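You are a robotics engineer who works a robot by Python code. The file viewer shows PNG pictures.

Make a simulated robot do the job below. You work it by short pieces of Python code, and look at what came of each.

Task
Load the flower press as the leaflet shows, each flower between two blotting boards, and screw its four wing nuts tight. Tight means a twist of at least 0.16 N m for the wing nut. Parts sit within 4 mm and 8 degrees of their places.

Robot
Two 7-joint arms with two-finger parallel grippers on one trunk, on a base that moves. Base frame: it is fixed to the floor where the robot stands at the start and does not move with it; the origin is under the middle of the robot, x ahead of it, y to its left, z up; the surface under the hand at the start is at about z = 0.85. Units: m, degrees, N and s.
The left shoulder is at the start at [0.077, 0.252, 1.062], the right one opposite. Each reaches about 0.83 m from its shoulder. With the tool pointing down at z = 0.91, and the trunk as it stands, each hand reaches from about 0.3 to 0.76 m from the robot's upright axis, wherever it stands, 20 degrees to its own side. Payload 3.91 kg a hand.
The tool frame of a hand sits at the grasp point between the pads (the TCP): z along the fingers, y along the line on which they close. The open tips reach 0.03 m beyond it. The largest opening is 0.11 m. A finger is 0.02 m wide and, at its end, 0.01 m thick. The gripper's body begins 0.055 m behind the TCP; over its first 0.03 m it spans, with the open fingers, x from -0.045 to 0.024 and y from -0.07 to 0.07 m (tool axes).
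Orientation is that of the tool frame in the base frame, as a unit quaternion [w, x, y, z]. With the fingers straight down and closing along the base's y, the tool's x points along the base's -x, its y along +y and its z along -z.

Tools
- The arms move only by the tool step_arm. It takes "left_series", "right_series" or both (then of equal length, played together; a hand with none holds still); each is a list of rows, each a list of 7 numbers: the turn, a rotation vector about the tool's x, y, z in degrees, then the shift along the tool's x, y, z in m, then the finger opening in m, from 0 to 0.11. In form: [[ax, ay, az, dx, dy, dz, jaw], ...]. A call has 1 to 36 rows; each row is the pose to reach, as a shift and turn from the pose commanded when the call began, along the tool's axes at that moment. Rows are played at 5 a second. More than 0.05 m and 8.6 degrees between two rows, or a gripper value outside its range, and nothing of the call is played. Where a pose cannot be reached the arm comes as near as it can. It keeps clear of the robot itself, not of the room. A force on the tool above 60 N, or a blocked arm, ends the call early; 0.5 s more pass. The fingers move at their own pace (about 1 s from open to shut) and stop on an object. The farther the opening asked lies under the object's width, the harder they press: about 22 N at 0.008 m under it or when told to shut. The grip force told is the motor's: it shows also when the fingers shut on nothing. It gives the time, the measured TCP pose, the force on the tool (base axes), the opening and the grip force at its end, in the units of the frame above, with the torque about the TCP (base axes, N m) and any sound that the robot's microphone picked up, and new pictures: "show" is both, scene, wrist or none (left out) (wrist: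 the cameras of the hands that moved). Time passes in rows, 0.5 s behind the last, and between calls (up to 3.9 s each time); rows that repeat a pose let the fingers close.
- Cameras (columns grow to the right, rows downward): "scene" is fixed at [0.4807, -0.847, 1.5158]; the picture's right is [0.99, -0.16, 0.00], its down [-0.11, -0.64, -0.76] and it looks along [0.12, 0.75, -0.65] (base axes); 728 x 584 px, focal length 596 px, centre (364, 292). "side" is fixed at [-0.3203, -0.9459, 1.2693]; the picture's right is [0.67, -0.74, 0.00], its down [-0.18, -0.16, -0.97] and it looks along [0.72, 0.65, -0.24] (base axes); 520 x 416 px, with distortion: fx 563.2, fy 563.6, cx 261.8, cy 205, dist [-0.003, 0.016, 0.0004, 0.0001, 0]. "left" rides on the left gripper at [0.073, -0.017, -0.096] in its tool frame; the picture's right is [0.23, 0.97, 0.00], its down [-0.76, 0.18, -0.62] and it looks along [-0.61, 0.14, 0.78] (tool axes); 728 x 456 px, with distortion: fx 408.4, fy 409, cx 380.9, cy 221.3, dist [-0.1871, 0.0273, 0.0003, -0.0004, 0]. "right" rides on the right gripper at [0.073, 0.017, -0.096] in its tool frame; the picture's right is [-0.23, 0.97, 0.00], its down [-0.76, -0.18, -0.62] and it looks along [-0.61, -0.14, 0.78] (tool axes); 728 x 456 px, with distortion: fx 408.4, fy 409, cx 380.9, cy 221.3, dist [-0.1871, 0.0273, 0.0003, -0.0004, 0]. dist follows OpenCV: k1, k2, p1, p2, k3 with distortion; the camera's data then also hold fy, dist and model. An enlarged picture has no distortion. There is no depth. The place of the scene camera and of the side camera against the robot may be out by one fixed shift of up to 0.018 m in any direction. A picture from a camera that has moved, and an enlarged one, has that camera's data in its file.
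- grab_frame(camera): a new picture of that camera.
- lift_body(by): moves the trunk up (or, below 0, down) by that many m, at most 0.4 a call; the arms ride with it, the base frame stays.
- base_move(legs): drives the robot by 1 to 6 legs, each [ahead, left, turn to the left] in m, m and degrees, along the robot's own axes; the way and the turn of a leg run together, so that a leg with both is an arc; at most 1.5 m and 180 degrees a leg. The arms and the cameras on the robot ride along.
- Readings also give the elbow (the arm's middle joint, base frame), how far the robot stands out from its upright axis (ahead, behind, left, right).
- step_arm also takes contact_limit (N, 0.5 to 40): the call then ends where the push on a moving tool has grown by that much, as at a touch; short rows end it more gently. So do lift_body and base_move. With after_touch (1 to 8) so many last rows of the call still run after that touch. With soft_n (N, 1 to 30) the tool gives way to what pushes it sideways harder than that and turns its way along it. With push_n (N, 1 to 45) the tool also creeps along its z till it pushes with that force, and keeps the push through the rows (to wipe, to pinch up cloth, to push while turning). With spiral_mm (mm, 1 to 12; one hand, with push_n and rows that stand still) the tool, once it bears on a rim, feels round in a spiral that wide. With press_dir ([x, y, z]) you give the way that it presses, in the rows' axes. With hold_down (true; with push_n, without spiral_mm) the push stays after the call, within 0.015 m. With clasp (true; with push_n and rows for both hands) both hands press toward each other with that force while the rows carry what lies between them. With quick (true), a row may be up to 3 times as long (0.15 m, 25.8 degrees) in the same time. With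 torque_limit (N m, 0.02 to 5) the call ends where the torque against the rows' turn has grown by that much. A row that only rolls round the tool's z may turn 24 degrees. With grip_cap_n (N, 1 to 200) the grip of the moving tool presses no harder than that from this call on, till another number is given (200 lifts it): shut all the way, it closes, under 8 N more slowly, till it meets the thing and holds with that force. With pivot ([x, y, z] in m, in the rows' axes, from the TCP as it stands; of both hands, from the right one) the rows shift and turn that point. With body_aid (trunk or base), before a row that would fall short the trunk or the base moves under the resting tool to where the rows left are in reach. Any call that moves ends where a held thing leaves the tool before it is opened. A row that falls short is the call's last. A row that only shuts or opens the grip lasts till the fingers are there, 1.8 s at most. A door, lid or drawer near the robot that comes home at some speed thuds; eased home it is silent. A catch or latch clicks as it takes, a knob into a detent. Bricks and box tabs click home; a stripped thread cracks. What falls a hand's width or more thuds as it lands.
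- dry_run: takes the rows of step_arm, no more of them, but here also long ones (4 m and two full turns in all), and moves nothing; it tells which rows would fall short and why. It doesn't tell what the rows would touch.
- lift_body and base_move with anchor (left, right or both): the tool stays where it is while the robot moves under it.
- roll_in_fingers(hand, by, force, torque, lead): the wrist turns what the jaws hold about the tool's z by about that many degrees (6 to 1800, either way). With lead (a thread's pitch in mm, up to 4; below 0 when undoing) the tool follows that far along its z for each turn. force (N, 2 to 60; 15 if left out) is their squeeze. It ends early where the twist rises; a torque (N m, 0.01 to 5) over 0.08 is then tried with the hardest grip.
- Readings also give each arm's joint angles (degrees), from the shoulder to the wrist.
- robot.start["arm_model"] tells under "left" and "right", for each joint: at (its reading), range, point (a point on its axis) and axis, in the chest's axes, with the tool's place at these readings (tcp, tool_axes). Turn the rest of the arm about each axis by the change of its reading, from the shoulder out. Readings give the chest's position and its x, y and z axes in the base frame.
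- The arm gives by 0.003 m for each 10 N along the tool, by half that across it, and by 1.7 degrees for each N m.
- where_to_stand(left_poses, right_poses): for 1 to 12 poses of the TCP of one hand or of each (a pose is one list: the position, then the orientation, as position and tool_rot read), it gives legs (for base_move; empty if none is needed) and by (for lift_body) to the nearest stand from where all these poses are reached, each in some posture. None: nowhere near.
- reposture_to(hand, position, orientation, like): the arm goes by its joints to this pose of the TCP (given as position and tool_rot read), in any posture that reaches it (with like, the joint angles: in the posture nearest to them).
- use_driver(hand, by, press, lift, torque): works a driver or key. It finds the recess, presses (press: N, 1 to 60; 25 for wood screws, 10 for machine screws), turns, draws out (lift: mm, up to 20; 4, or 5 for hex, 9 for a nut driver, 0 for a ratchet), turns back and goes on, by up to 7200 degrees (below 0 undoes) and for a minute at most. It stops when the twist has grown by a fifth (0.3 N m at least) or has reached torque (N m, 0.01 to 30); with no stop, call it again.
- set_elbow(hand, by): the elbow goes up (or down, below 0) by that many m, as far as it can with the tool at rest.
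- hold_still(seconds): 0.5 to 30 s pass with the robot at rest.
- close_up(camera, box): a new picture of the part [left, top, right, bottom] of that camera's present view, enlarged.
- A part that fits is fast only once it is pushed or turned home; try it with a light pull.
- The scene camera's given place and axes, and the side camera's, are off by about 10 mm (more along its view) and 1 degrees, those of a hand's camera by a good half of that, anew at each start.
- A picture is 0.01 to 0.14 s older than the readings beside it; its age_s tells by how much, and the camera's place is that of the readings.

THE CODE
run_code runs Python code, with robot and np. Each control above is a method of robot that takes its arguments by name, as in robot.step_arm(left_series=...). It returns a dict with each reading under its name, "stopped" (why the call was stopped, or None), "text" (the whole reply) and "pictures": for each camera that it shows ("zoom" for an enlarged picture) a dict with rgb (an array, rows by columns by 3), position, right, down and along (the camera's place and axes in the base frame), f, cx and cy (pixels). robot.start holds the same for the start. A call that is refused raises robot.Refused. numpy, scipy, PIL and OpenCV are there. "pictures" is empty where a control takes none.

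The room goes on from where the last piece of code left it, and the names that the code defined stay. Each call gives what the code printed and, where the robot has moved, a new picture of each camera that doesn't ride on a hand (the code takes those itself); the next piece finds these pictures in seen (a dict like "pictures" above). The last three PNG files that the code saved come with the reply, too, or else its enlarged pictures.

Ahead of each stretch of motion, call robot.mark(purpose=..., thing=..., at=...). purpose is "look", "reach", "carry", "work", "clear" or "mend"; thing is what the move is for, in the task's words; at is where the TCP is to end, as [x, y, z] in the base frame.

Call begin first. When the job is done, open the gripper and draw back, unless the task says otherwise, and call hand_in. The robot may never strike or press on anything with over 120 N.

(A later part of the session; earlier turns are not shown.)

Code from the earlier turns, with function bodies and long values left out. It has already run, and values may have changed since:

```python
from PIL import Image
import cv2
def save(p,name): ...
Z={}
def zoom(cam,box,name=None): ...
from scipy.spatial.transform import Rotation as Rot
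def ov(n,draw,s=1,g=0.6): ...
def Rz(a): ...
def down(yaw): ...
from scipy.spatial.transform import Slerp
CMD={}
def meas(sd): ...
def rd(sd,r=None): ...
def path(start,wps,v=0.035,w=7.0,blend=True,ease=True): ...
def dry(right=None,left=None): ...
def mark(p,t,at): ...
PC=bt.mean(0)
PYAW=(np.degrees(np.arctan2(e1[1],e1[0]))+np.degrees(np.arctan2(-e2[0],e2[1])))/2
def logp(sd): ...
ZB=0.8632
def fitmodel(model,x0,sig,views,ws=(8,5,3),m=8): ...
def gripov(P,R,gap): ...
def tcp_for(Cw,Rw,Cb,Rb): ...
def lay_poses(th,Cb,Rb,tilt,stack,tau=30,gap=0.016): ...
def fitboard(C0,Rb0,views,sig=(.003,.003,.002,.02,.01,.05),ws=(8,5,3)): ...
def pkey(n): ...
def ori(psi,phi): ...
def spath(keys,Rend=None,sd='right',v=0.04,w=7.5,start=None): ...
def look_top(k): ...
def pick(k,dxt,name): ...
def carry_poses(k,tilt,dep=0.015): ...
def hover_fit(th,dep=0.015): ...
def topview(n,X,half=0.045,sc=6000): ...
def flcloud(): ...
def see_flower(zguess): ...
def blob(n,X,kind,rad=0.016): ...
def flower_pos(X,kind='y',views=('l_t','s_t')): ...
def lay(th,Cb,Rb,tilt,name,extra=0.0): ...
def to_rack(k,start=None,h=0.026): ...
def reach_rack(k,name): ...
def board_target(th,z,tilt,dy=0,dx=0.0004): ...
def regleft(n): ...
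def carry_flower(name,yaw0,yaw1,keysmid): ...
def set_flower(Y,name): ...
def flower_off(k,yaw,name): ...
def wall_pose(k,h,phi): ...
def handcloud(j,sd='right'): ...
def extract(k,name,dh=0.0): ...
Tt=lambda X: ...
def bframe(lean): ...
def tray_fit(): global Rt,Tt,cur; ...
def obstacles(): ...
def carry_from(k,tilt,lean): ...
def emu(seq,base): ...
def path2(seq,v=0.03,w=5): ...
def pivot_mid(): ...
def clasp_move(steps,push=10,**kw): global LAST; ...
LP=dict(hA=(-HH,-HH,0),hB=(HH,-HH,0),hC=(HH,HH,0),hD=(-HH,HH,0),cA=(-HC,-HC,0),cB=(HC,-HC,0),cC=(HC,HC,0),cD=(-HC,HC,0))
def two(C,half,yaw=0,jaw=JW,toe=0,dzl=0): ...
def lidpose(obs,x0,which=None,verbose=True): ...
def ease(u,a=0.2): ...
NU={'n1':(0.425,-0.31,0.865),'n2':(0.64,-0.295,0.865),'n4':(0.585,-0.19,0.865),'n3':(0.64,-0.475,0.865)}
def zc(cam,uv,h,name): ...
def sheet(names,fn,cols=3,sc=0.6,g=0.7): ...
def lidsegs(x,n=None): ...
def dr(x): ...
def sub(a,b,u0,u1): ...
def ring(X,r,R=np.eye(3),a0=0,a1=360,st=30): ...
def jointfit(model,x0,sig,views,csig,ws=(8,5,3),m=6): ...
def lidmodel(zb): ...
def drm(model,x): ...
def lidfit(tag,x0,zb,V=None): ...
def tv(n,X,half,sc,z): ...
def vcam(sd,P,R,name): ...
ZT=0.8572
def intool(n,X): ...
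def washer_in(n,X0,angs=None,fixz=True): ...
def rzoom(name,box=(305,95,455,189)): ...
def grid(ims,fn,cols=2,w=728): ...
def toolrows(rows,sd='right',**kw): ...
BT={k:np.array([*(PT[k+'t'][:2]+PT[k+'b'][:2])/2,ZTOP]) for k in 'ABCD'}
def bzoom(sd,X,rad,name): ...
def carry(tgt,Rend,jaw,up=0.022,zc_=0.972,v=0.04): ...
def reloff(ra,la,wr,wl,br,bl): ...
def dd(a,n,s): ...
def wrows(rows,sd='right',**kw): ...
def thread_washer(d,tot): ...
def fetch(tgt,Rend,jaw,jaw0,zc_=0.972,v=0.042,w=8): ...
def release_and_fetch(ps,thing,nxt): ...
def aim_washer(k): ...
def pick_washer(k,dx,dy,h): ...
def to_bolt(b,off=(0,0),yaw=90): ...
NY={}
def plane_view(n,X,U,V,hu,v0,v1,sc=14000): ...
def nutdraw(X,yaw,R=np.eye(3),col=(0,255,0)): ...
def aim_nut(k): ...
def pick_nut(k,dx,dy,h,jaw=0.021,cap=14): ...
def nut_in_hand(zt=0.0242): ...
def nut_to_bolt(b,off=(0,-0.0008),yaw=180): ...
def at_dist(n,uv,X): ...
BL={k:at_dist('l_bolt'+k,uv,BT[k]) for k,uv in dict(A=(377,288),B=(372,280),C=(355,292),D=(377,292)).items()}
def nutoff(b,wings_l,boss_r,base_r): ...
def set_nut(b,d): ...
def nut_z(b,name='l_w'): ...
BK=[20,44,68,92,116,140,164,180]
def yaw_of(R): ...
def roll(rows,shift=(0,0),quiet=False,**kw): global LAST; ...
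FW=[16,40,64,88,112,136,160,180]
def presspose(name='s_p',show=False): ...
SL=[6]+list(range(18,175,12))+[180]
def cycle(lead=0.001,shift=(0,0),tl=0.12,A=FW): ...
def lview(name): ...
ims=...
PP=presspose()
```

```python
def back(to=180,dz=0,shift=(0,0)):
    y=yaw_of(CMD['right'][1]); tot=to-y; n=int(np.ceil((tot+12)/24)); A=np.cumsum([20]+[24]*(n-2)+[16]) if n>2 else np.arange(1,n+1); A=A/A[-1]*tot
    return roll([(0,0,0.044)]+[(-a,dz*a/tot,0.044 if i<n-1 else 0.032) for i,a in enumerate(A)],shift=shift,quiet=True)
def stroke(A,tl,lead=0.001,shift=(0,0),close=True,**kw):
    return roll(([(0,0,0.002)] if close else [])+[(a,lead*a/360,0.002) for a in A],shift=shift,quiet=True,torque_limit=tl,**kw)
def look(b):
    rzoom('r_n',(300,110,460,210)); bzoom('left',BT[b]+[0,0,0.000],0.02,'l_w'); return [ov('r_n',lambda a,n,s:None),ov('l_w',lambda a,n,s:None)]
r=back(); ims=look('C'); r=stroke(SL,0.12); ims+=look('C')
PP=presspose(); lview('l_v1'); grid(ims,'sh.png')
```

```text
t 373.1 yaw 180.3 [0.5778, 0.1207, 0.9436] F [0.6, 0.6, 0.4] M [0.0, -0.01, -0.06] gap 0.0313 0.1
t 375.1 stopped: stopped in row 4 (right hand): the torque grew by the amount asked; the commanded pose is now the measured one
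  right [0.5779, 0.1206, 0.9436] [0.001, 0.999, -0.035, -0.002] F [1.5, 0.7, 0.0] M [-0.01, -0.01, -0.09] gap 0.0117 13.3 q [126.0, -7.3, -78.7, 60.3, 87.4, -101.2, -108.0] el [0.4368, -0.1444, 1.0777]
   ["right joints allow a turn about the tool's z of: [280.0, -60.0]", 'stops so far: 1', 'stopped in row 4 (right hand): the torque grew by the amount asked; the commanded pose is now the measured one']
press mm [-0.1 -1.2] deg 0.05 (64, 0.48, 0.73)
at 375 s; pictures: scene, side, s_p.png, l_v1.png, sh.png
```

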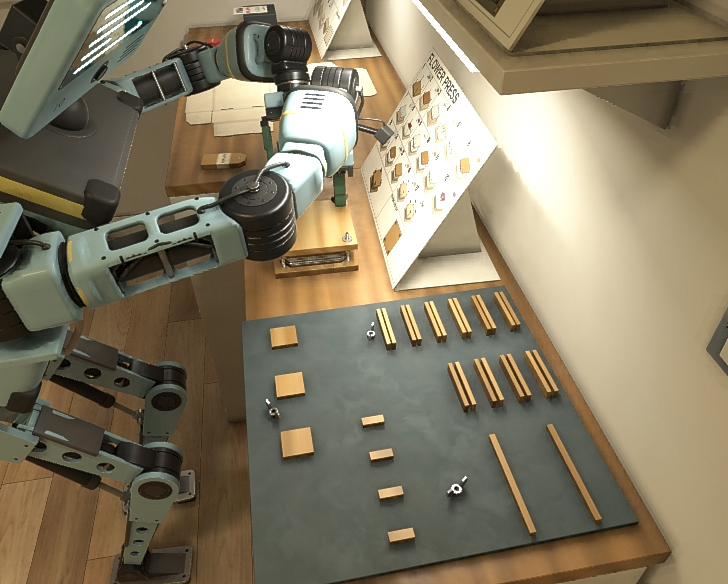

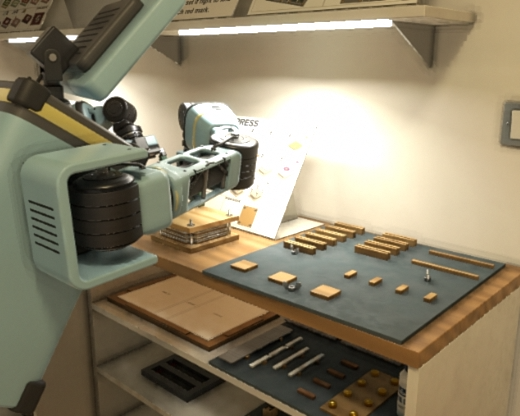

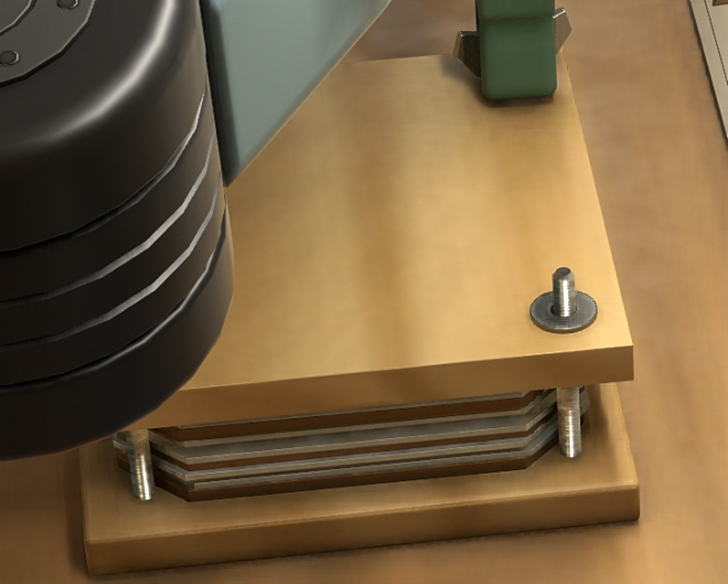

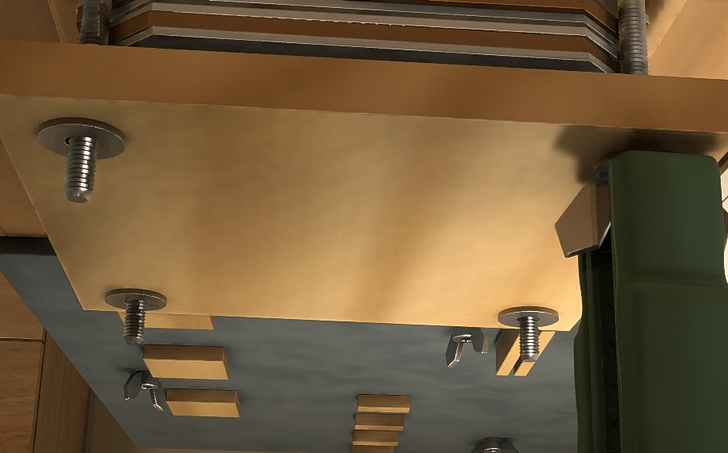

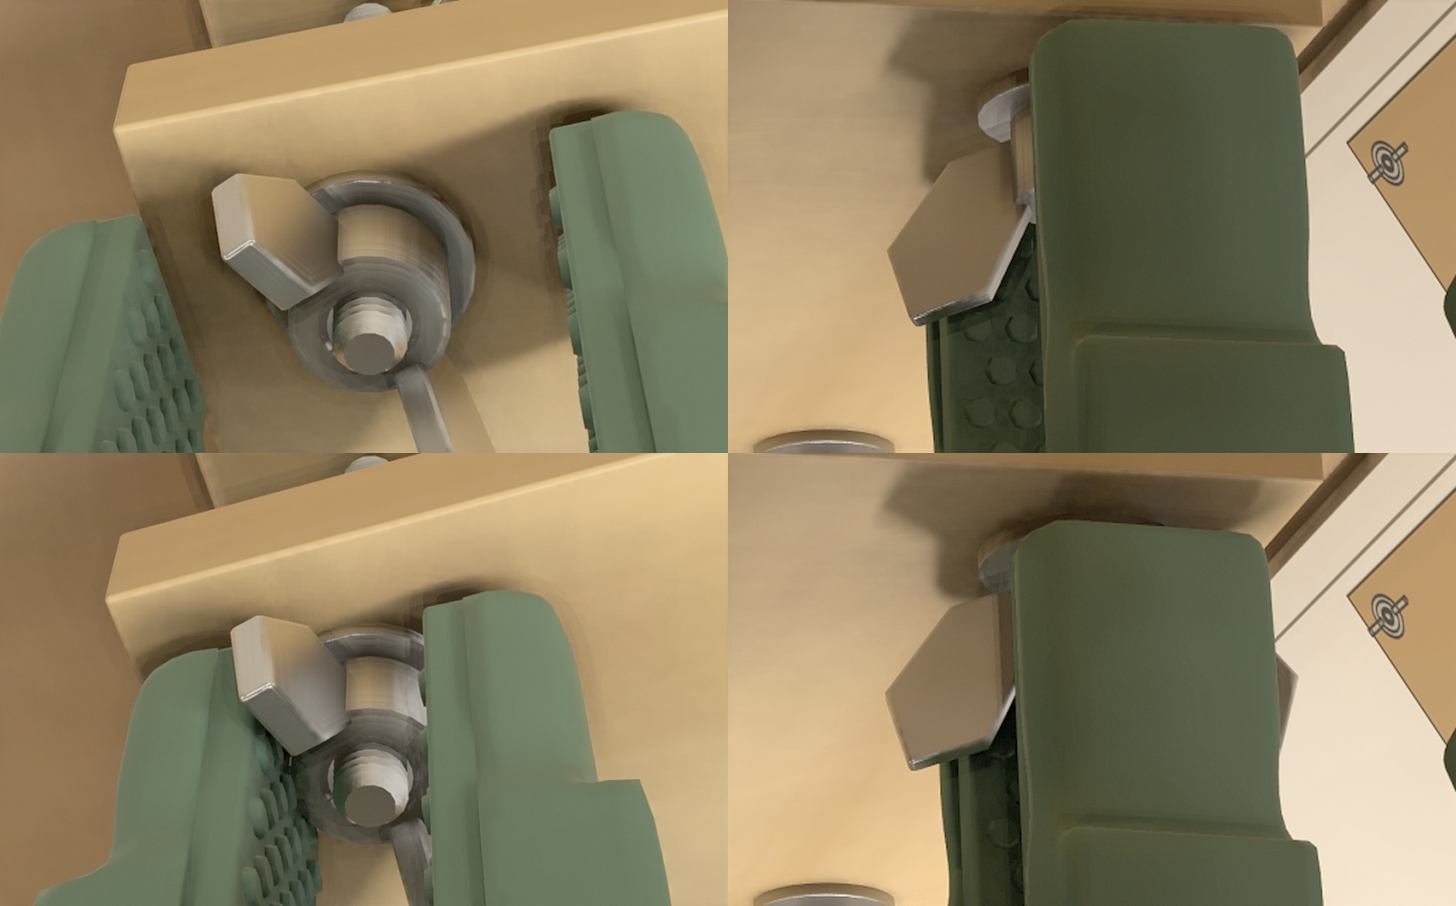

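```python
a=ims[1][50:230,220:400]; b=ims[0][150:330,280:500]
Image.fromarray(np.hstack([cv2.resize(a,None,fx=4,fy=4,interpolation=cv2.INTER_CUBIC),cv2.resize(b,None,fx=4,fy=4,interpolation=cv2.INTER_CUBIC)])).save('o1.png')
r=robot.hold_still(seconds=0.5); print(r['text']); print(list(r))
```

```text
time: 375.6
left_position: [0.5156, 0.2431, 0.9742]
left_tool_rot: [0.221, 0.732, 0.618, -0.182]
left_contact_force: [0.6, -0.1, 0.3]
left_mean force: [0.18, -0.03, 0.26]
left_moment: [-0.01, 0.01, -0.01]
left_finger_gap: 0.1098
left_finger_force: 0.1
left_joint angles: [111.6, 57.2, -61.0, 109.2, 110.9, -83.9, -46.9]
left_elbow: [0.3077, 0.548, 1.0261]
right_position: [0.5779, 0.1206, 0.9436]
right_tool_rot: [0.001, 0.999, -0.035, -0.002]
right_contact_force: [0.4, 0.5, -0.5]
right_mean force: [0.47, -0.03, 0.0]
right_moment: [0.01, -0.06, -0.11]
right_finger_gap: 0.0116
right_finger_force: 13.2
right_joint angles: [126.0, -7.3, -78.7, 60.3, 87.4, -101.2, -108.0]
right_elbow: [0.4368, -0.1444, 1.0777]
trunk travel left (down, up): [-0.314, 0.2]
robot x, y, heading: [0.0343, 0.0281, 0.2]
stands out: [0.646, 0.313, 0.595, 0.314]
chest position: [0.0936, 0.0309, 1.0625]
chest axes: [[0.8401, 0.0061, -0.5424], [-0.0073, 1.0, 0.0], [0.5424, 0.0039, 0.8401]]
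stops so far: 1
['stopped', 'text', 'time', 'left_position', 'left_tool_rot', 'left_contact_force', 'left_mean force', 'left_moment', 'left_finger_gap', 'left_finger_force', 'left_joint angles', 'left_elbow', 'right_position', 'right_tool_rot', 'right_contact_force', 'right_mean force', 'right_moment', 'right_finger_gap', 'right_finger_force', 'right_joint angles', 'right_elbow', 'trunk travel left (down, up)', 'robot x, y, heading', 'stands out', 'chest position', 'chest axes', 'stops so far', 'pictures']
at 376 s; pictures: scene, side, o1.png
```

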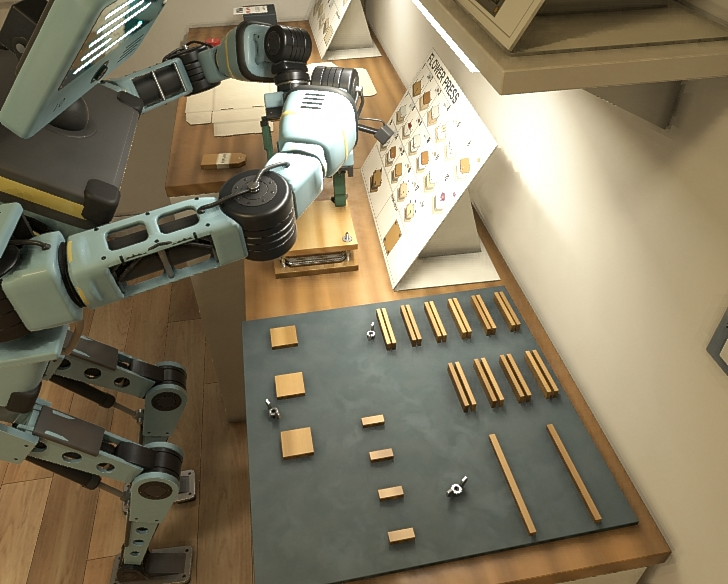

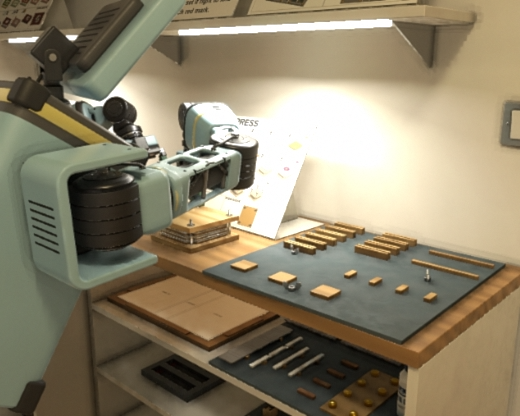

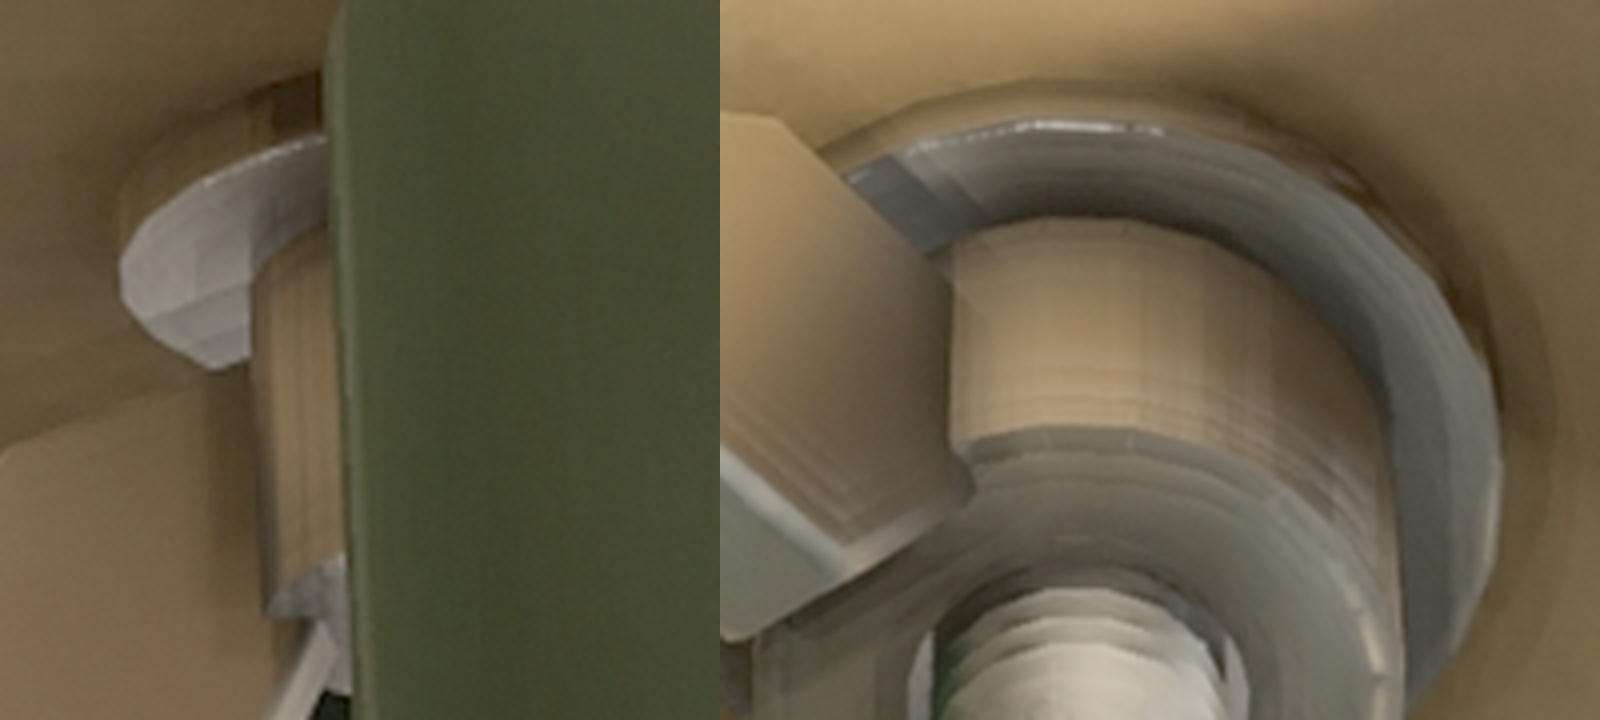

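```python
r=roll([(0,0,0.002)]+[(a,0.001*a/360,0.002) for a in (3,7,11,15,18)],quiet=True,grip_cap_n=22)
ims=look('C'); PP=presspose(); lview('l_v1'); grid(ims,'sh.png')
```

```text
t 377.0 yaw 158.8 [0.5777, 0.1206, 0.9436] F [0.4, -0.2, 0.2] M [-0.03, -0.01, 0.3] gap 0.012 14.5
press mm [-0.3 -1.3] deg 0.14 (64, 0.79, 0.89)
at 377 s; pictures: scene, side, s_p.png, l_v1.png, sh.png
```

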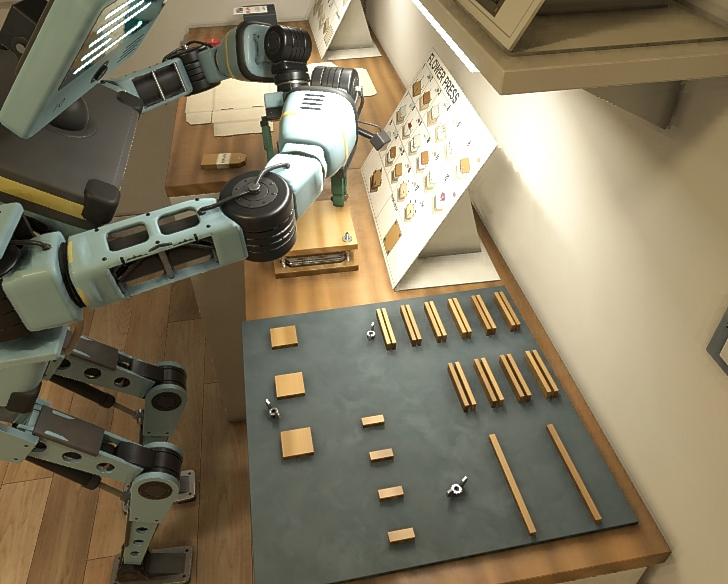

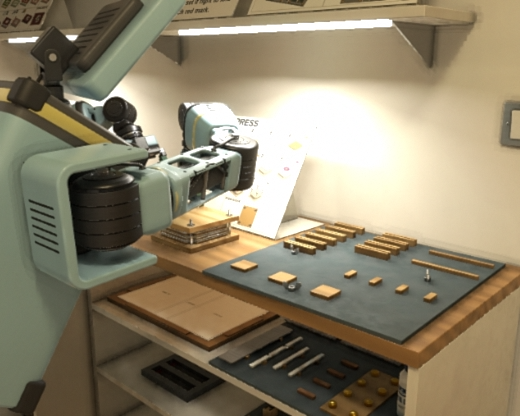

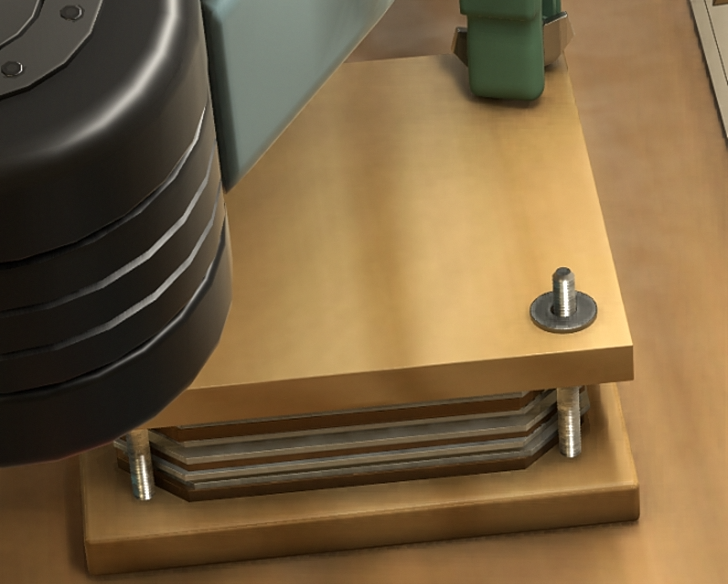

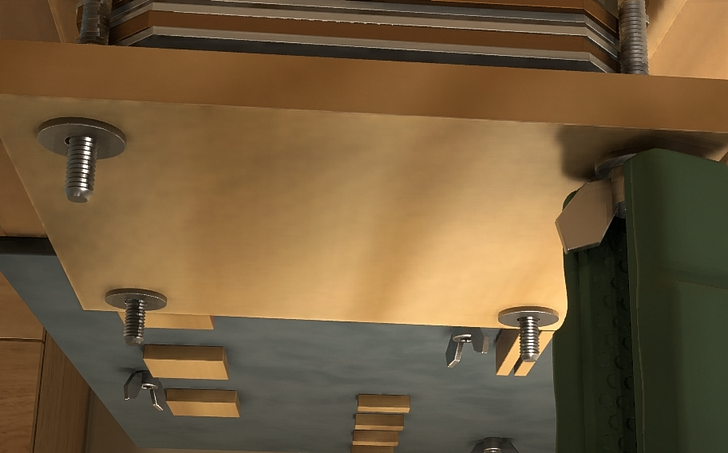

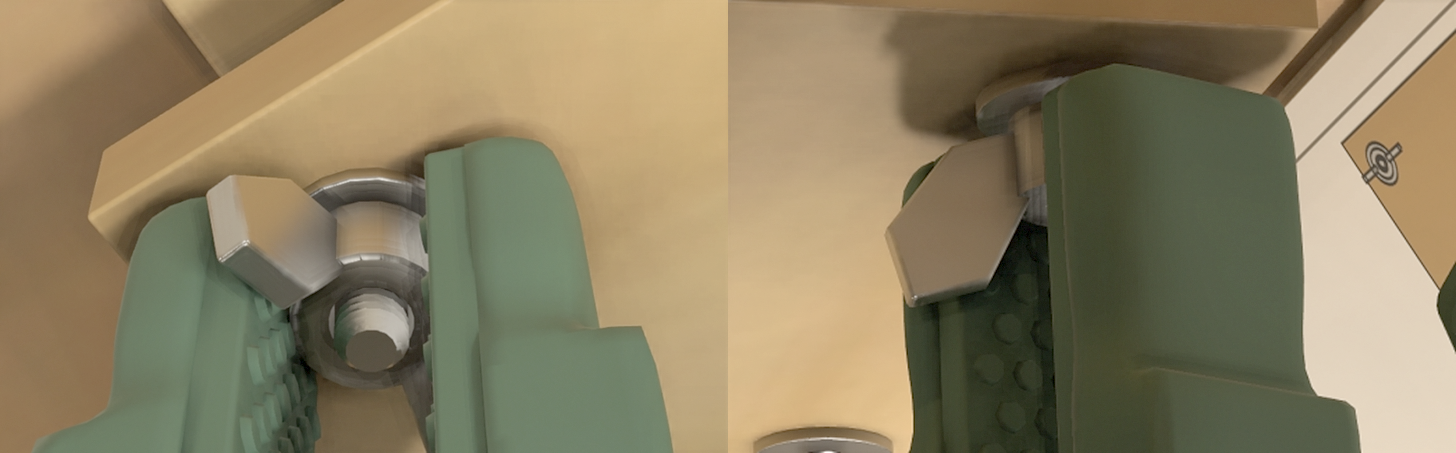

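```python
TQ={'C':0.30}
def fetch2(tgt,Rend,jaw,zc_=0.980,v=0.042,w=8,jaw0=0.022):
    P0,R0,j0=CMD['right']; tgt=np.array(tgt,float); dv=tgt-P0; L=np.linalg.norm(dv[:2]); u=np.append(dv[:2]/L,0)
    s_out=max(0.05,(-0.045-P0[1])/u[1])
    sl=Slerp([0,1],Rot.from_matrix([R0,Rend])); f=lambda s: sl(min(1,s/(L-0.01))).as_matrix()
    A2=P0+u*0.015; A2[2]=zc_; B=P0+u*s_out; B[2]=zc_; C=P0+u*(L-0.025); C[2]=tgt[2]+0.02
    first=[[P0.copy(),R0,jaw0],[P0+[0,0,0.004],R0,jaw0],[P0+[0,0,0.015],R0,jaw0],[P0+[0,0,0.028],R0,jaw0]]
    return first+path(first[-1],[(A2,R0,jaw0),(B,f(s_out),jaw),(C,f(L-0.025),jaw),(tgt,Rend,jaw)],v=v,w=w)
def resync(b):
    P,R=meas('right'); P2,R2=rd('right'); print('cmd-BT',np.round((CMD['right'][0]-BT[b])*1e3,1),'meas-BT',np.round(((P+P2)/2-BT[b])*1e3,1),round(yaw_of(CMD['right'][1]),1),round(yaw_of(R2),1))
    CMD['right'][0]=(P+P2)/2-np.array([0.0006,0.0008,0.0005])
resync('C')
Hn=np.array([NU['n1'][0],NU['n1'][1],ZT+0.03+0.023])
ps=fetch2(Hn,down(NY['n1']),0.021); r=dry(right=ps); print(np.round([p[0] for p in ps],3))
if 'every row' in r['text']:
    r=release_and_fetch(ps,'wing nut','wing nut'); logp('right'); t=aim_nut('n1')
    bzoom('left',BT['C']+[0,0,-0.004],0.02,'l_seatC'); save(Z['l_seatC'],'l_w.png')
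```

```text
cmd-BT [-0.2 -0.6 19.1] meas-BT [ 1.6  0.6 20.4] 158.0 158.8
every row is in reach
[[ 0.577  0.119  0.943]
 [ 0.577  0.119  0.947]
 [ 0.577  0.119  0.958]
 [ 0.577  0.119  0.971]
 [ 0.57   0.101  0.978]
 [ 0.557  0.064  0.98 ]
 [ 0.544  0.027  0.98 ]
 [ 0.531 -0.011  0.98 ]
 [ 0.518 -0.048  0.978]
 [ 0.505 -0.084  0.972]
 [ 0.492 -0.121  0.965]
 [ 0.479 -0.158  0.957]
 [ 0.466 -0.194  0.95 ]
 [ 0.453 -0.231  0.942]
 [ 0.44  -0.267  0.935]
 [ 0.428 -0.301  0.921]
 [ 0.423 -0.314  0.91 ]]
t 381.1 stopped: None
  right [0.4226, -0.3137, 0.9116] [0.001, 0.861, -0.509, 0.001] F [0.0, -0.6, -0.6] M [0.0, -0.02, -0.02] gap 0.022 0.0 q [123.9, 77.2, -80.8, 129.4, 96.5, -97.8, -65.7] el [0.2158, -0.537, 1.0571]
   ["right joints allow a turn about the tool's z of: [230.0, -100.0]", 'stops so far: 1']
  cam-cmd mm [0.3 0.7 1.1] deg [-0.22 -0.07  0.11] | read-cmd [-0.8  0.8  1.4] [-0.16 -0.04  0.1 ]
n1 r 0.00611 6e-05 tool [ 0.5 -0.1 45. ]
at 381 s; pictures: scene, side, r_n.png, o1.png, l_w.png
```

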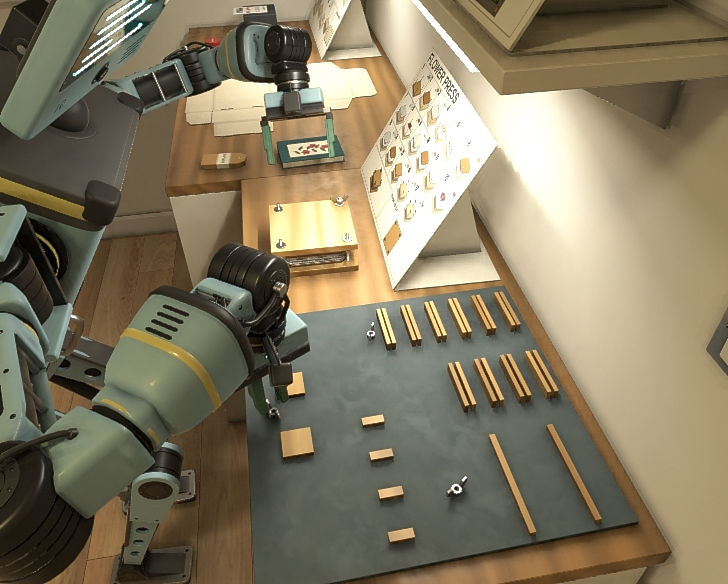

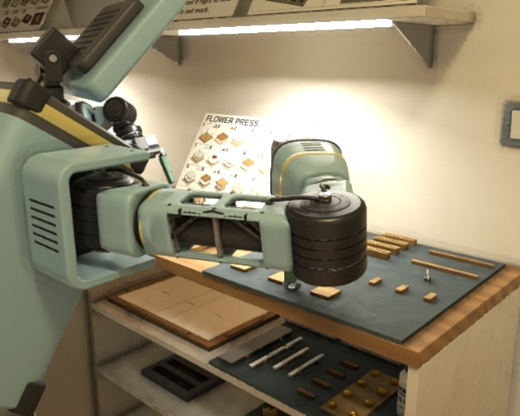

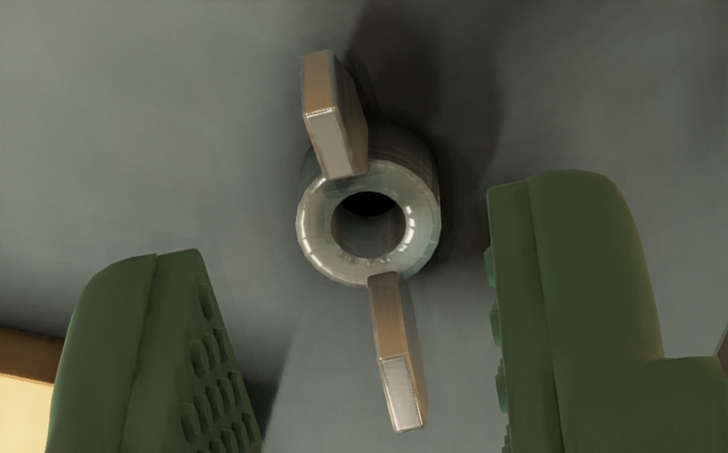

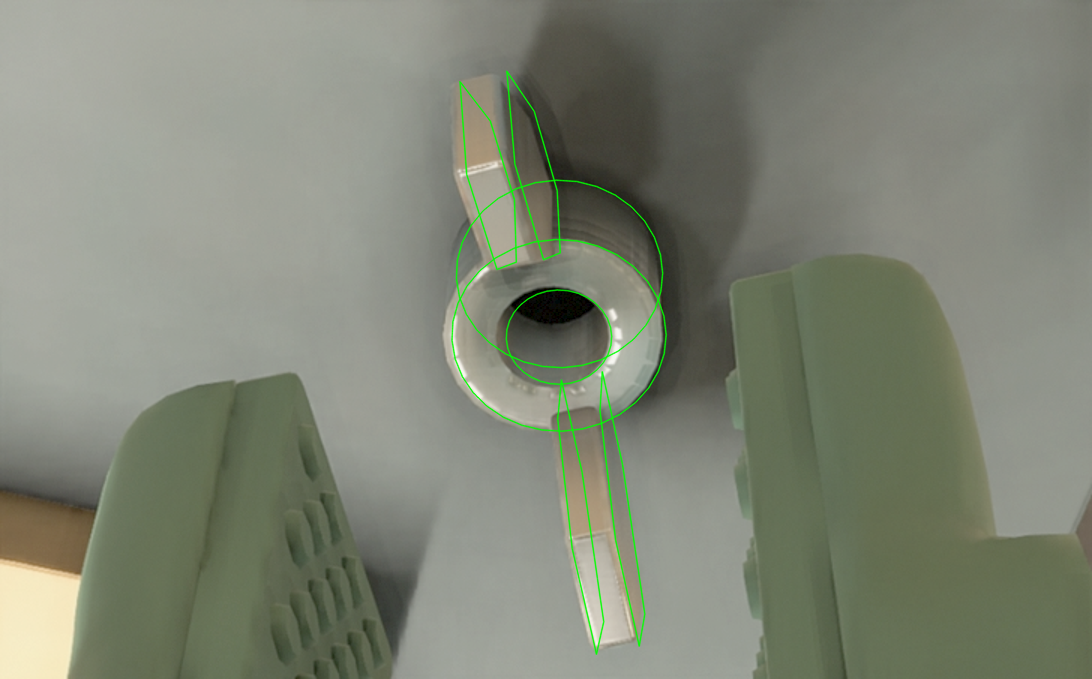

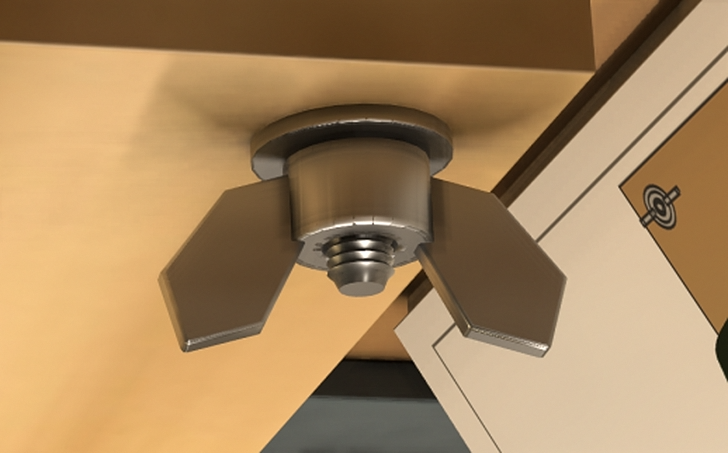

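```python
r=pick_nut('n1',0.0005,0.0,0.0213); t=nut_in_hand()
PP=presspose()
if 0.0115<r['right_finger_gap']<0.0135 and r['right_finger_force']>6: nut_to_bolt('A',off=(-0.0005,-0.0012))
```

```text
t 383.3 stopped: None
  right [0.4255, -0.3147, 0.8901] [0.002, 0.861, -0.509, 0.002] F [-0.7, -0.9, 0.1] M [-0.05, -0.02, -0.02] gap 0.0122 12.8 q [121.2, 77.4, -82.1, 129.6, 93.5, -95.3, -66.0] el [0.2185, -0.5403, 1.0509]
   ["right joints allow a turn about the tool's z of: [230.0, -100.0]", 'stops so far: 1']
boss top in tool [-0.   -0.79 24.2 ] 0.00623 0.00015
press mm [-0.2 -1.7] deg 0.07 (58, 0.45, 0.79)
  clear: [(('fing', 'boltA'), 5, 8), (('fing', 'stuff'), 31, 0), (('fing', 'mat'), 48, 0), (('fing', 'table'), 54, 0)]
t 386.2 stopped: None
  right [0.4593, 0.005, 0.9584] [0.003, 1.0, 0.003, -0.003] F [-1.3, 0.0, -0.3] M [0.04, -0.04, 0.02] gap 0.0122 12.2 q [128.7, 18.3, -80.1, 107.5, 99.4, -99.7, -89.4] el [0.4347, -0.2983, 1.0921]
   ["right joints allow a turn about the tool's z of: [280.0, -80.0]", 'stops so far: 1']
at 386 s; pictures: scene, side, s_p.png, r_n.png, l_w.png
```

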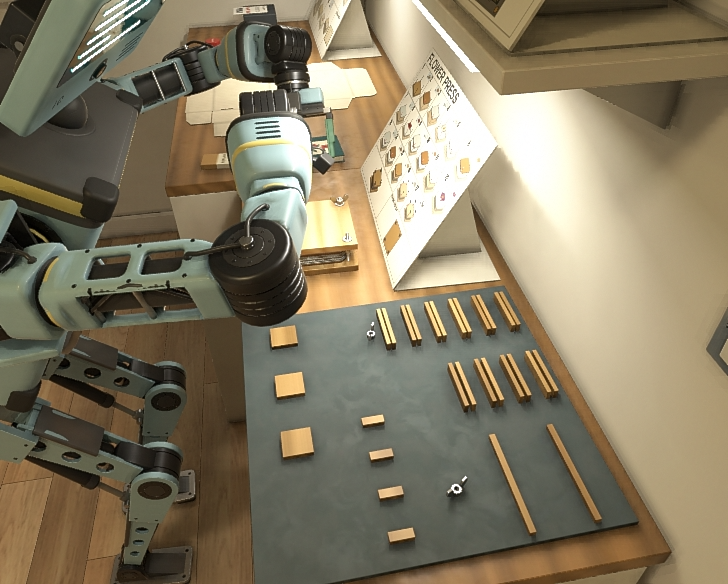

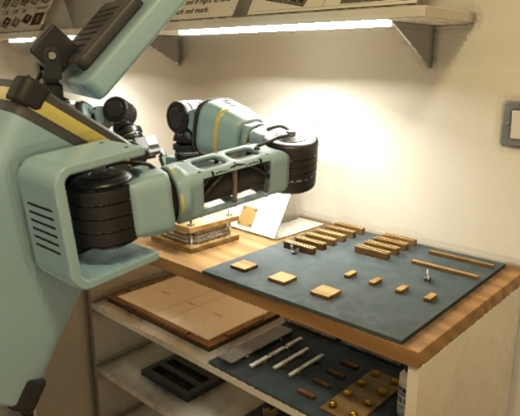

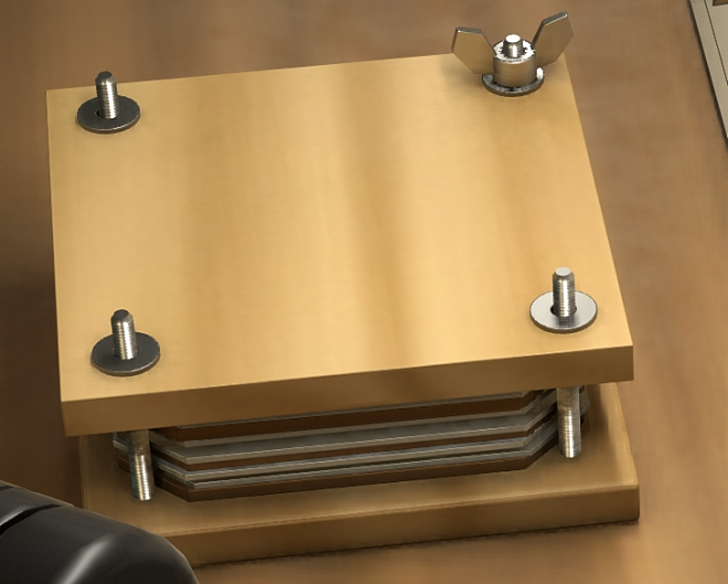

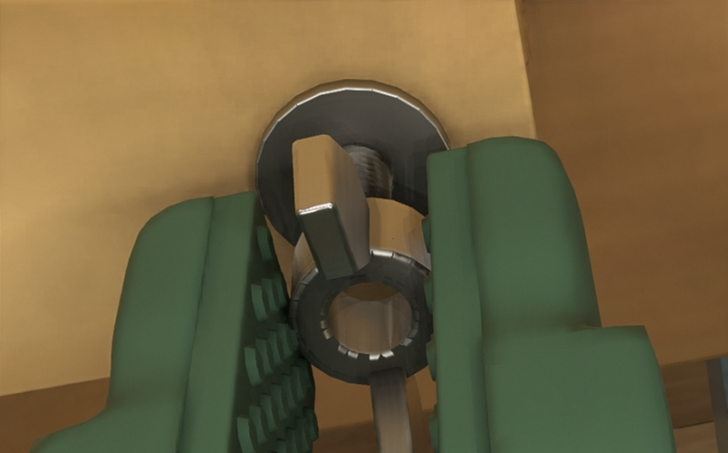

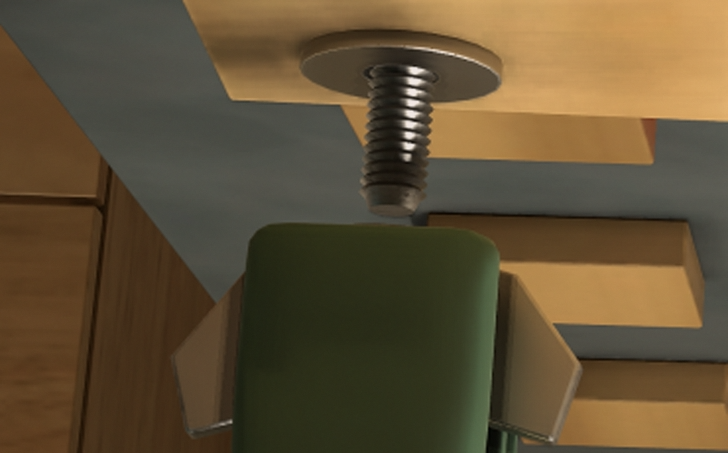

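```python
BL['A']=at_dist('l_w',(392,211),BT['A'])
d=nutoff('A',[(172,358),(582,367)],(370,318),(360,174))
```

```text
nut bottom - bolt tip mm [-0.36 -0.79  2.37] res px [-0.6  0.3 -0.1 -0.7]
at 386 s; pictures: sh.png
```

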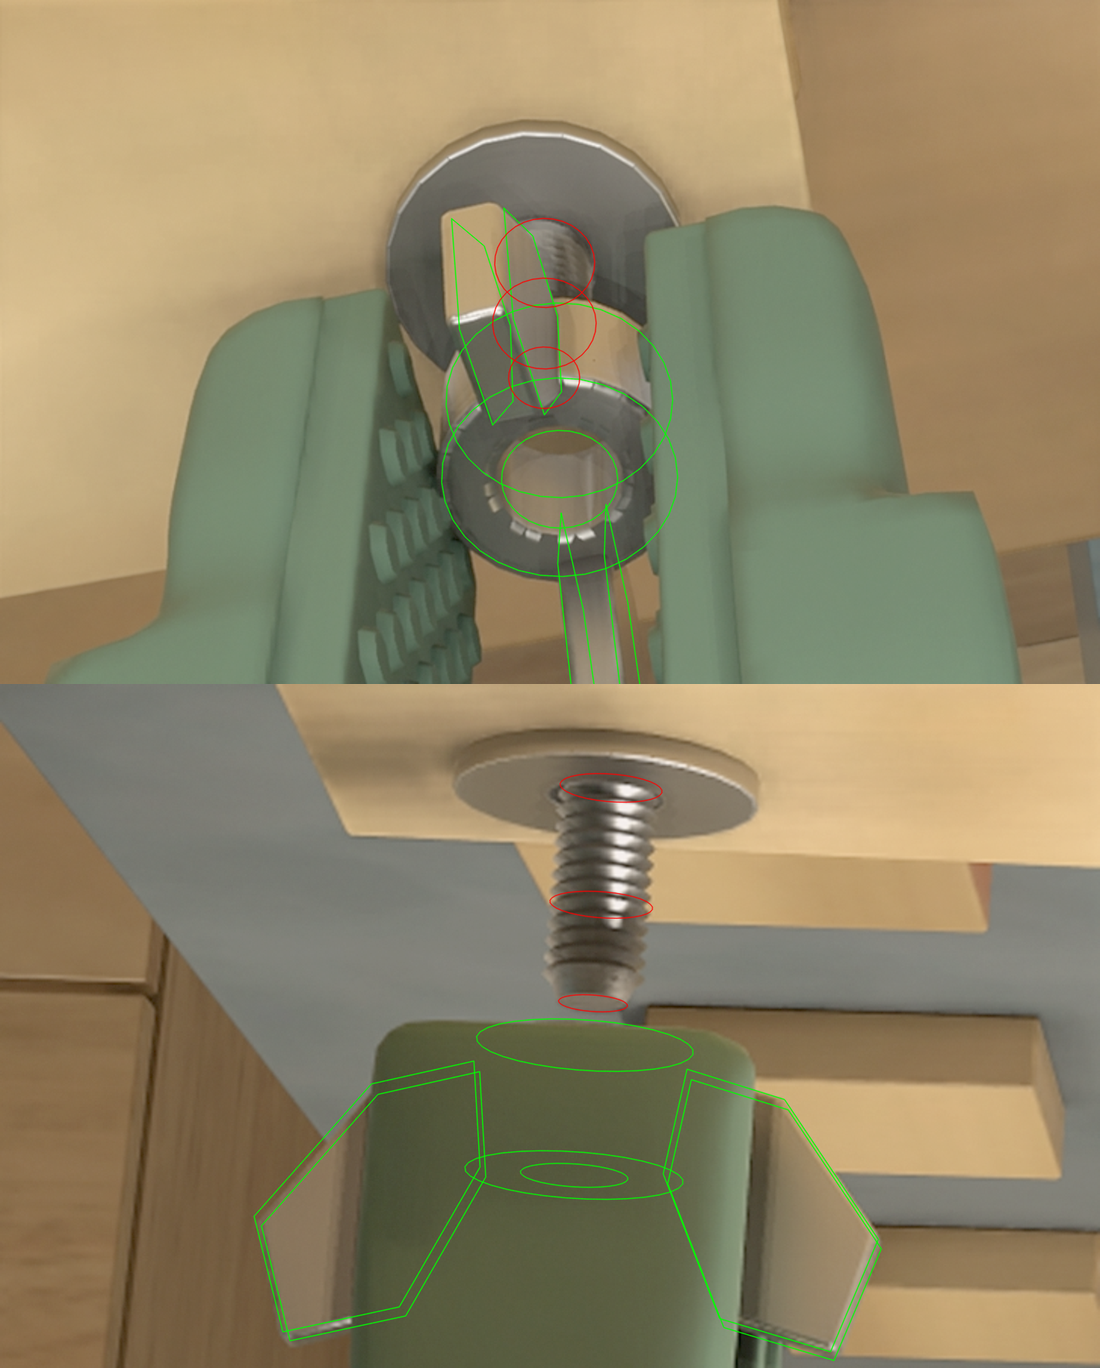

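```python
def set_nut(b,d):
    P0,R0,_=CMD['right']; g=d[2]
    zs=[g*0.3,g*0.65,g]+[g+x*1e-3 for x in(0.8,1.8,3.0,4.4,5.8,7.0,7.8,8.4,9.0,9.5,10.0,10.5,11.0)]; f=[0.6]+[1]*15
    mark('carry','wing nut',BT[b]+[0,0,0.024])
    r=wrows([(-d[0]*a,-d[1]*a,-z,0.002) for z,a in zip(zs,f)],contact_limit=3)
    if r['stopped']: CMD['right']=[P0+[-d[0],-d[1],-g-0.0083],R0,0.002]
    rzoom('r_n',(300,110,460,210)); bzoom('left',BT[b]+[0,0,0.004],0.02,'l_w'); save(Z['l_w'],'l_w.png'); return r
r=set_nut('A',d)
```

```text
t 389.4 stopped: stopped in row 14 (right hand): the force on the tool changed by as much as was asked; the commanded pose now lies on the row's line, as far along as the tool got
  right [0.4596, 0.0056, 0.9473] [0.003, 1.0, 0.003, -0.003] F [0.1, -0.4, -0.1] M [0.01, 0.02, -0.02] gap 0.0122 12.4 q [128.8, 18.4, -81.4, 107.9, 99.0, -98.4, -89.3] el [0.4338, -0.2964, 1.0911]
   ["right joints allow a turn about the tool's z of: [280.0, -80.0]", 'stops so far: 1', "stopped in row 14 (right hand): the force on the tool changed by as much as was asked; the commanded pose now lies on the row's line, as far along as the tool got"]
at 389 s; pictures: scene, side, r_n.png, l_w.png
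```

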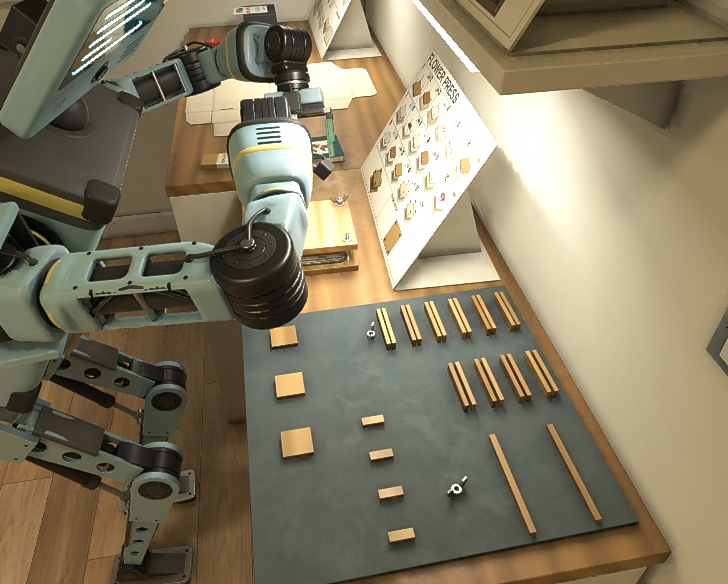

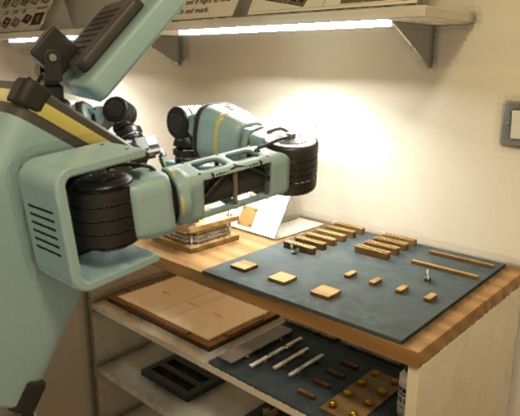

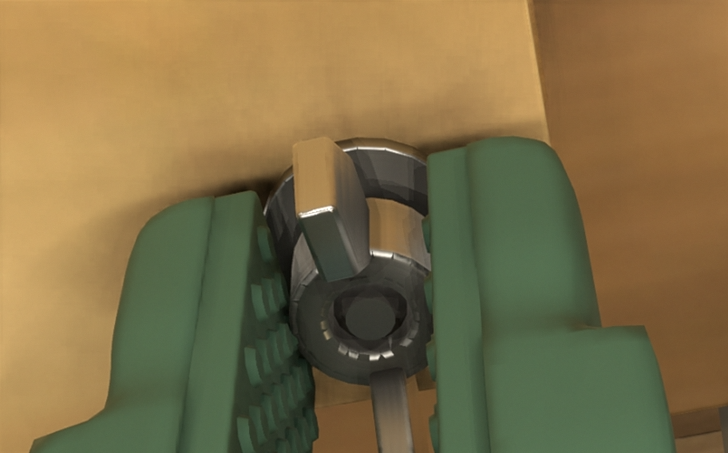

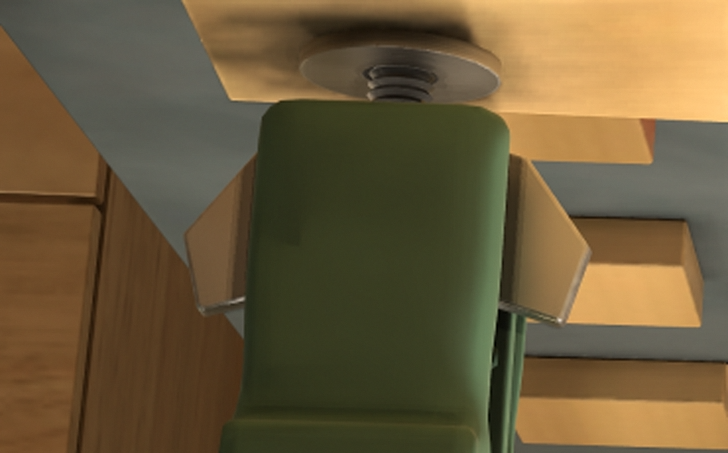

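```python
def start_nut(b):
    mark('work','wing nut',CMD['right'][0]-[0,0,0.004])
    r=roll([(a,0,0.002) for a in [6,20,38,56,74,92,110,128,146,162,174,180]],quiet=True,push_n=4,torque_limit=0.15)
    if r['stopped']: return r
    CMD['right'][0]=CMD['right'][0]+[0,0,-0.0026]
    return back(dz=-0.0021)
r=start_nut('A'); ims=look('A')
if not r['stopped']:
    r=cycle(tl=0.15); ims+=look('A')
grid(ims,'sh.png')
```

```text
t 392.2 yaw 0.3 [0.4564, 0.0066, 0.9463] F [-2.5, 0.9, 3.4] M [0.03, 0.03, 0.02] gap 0.0117 12.4
t 395.1 yaw 180.1 [0.4589, 0.0065, 0.9481] F [-0.3, 1.0, 0.4] M [0.04, -0.01, 0.0] gap 0.0319 0.1
t 398.2 yaw -0.1 [0.4579, 0.0058, 0.947] F [-1.9, 0.1, -1.0] M [0.08, 0.06, 0.03] gap 0.0116 13.9
t 401.2 yaw 180.0 [0.459, 0.0075, 0.945] F [-0.1, 0.3, 0.6] M [-0.02, 0.02, 0.0] gap 0.0326 0.0
at 401 s; pictures: scene, side, r_n.png, sh.png
```

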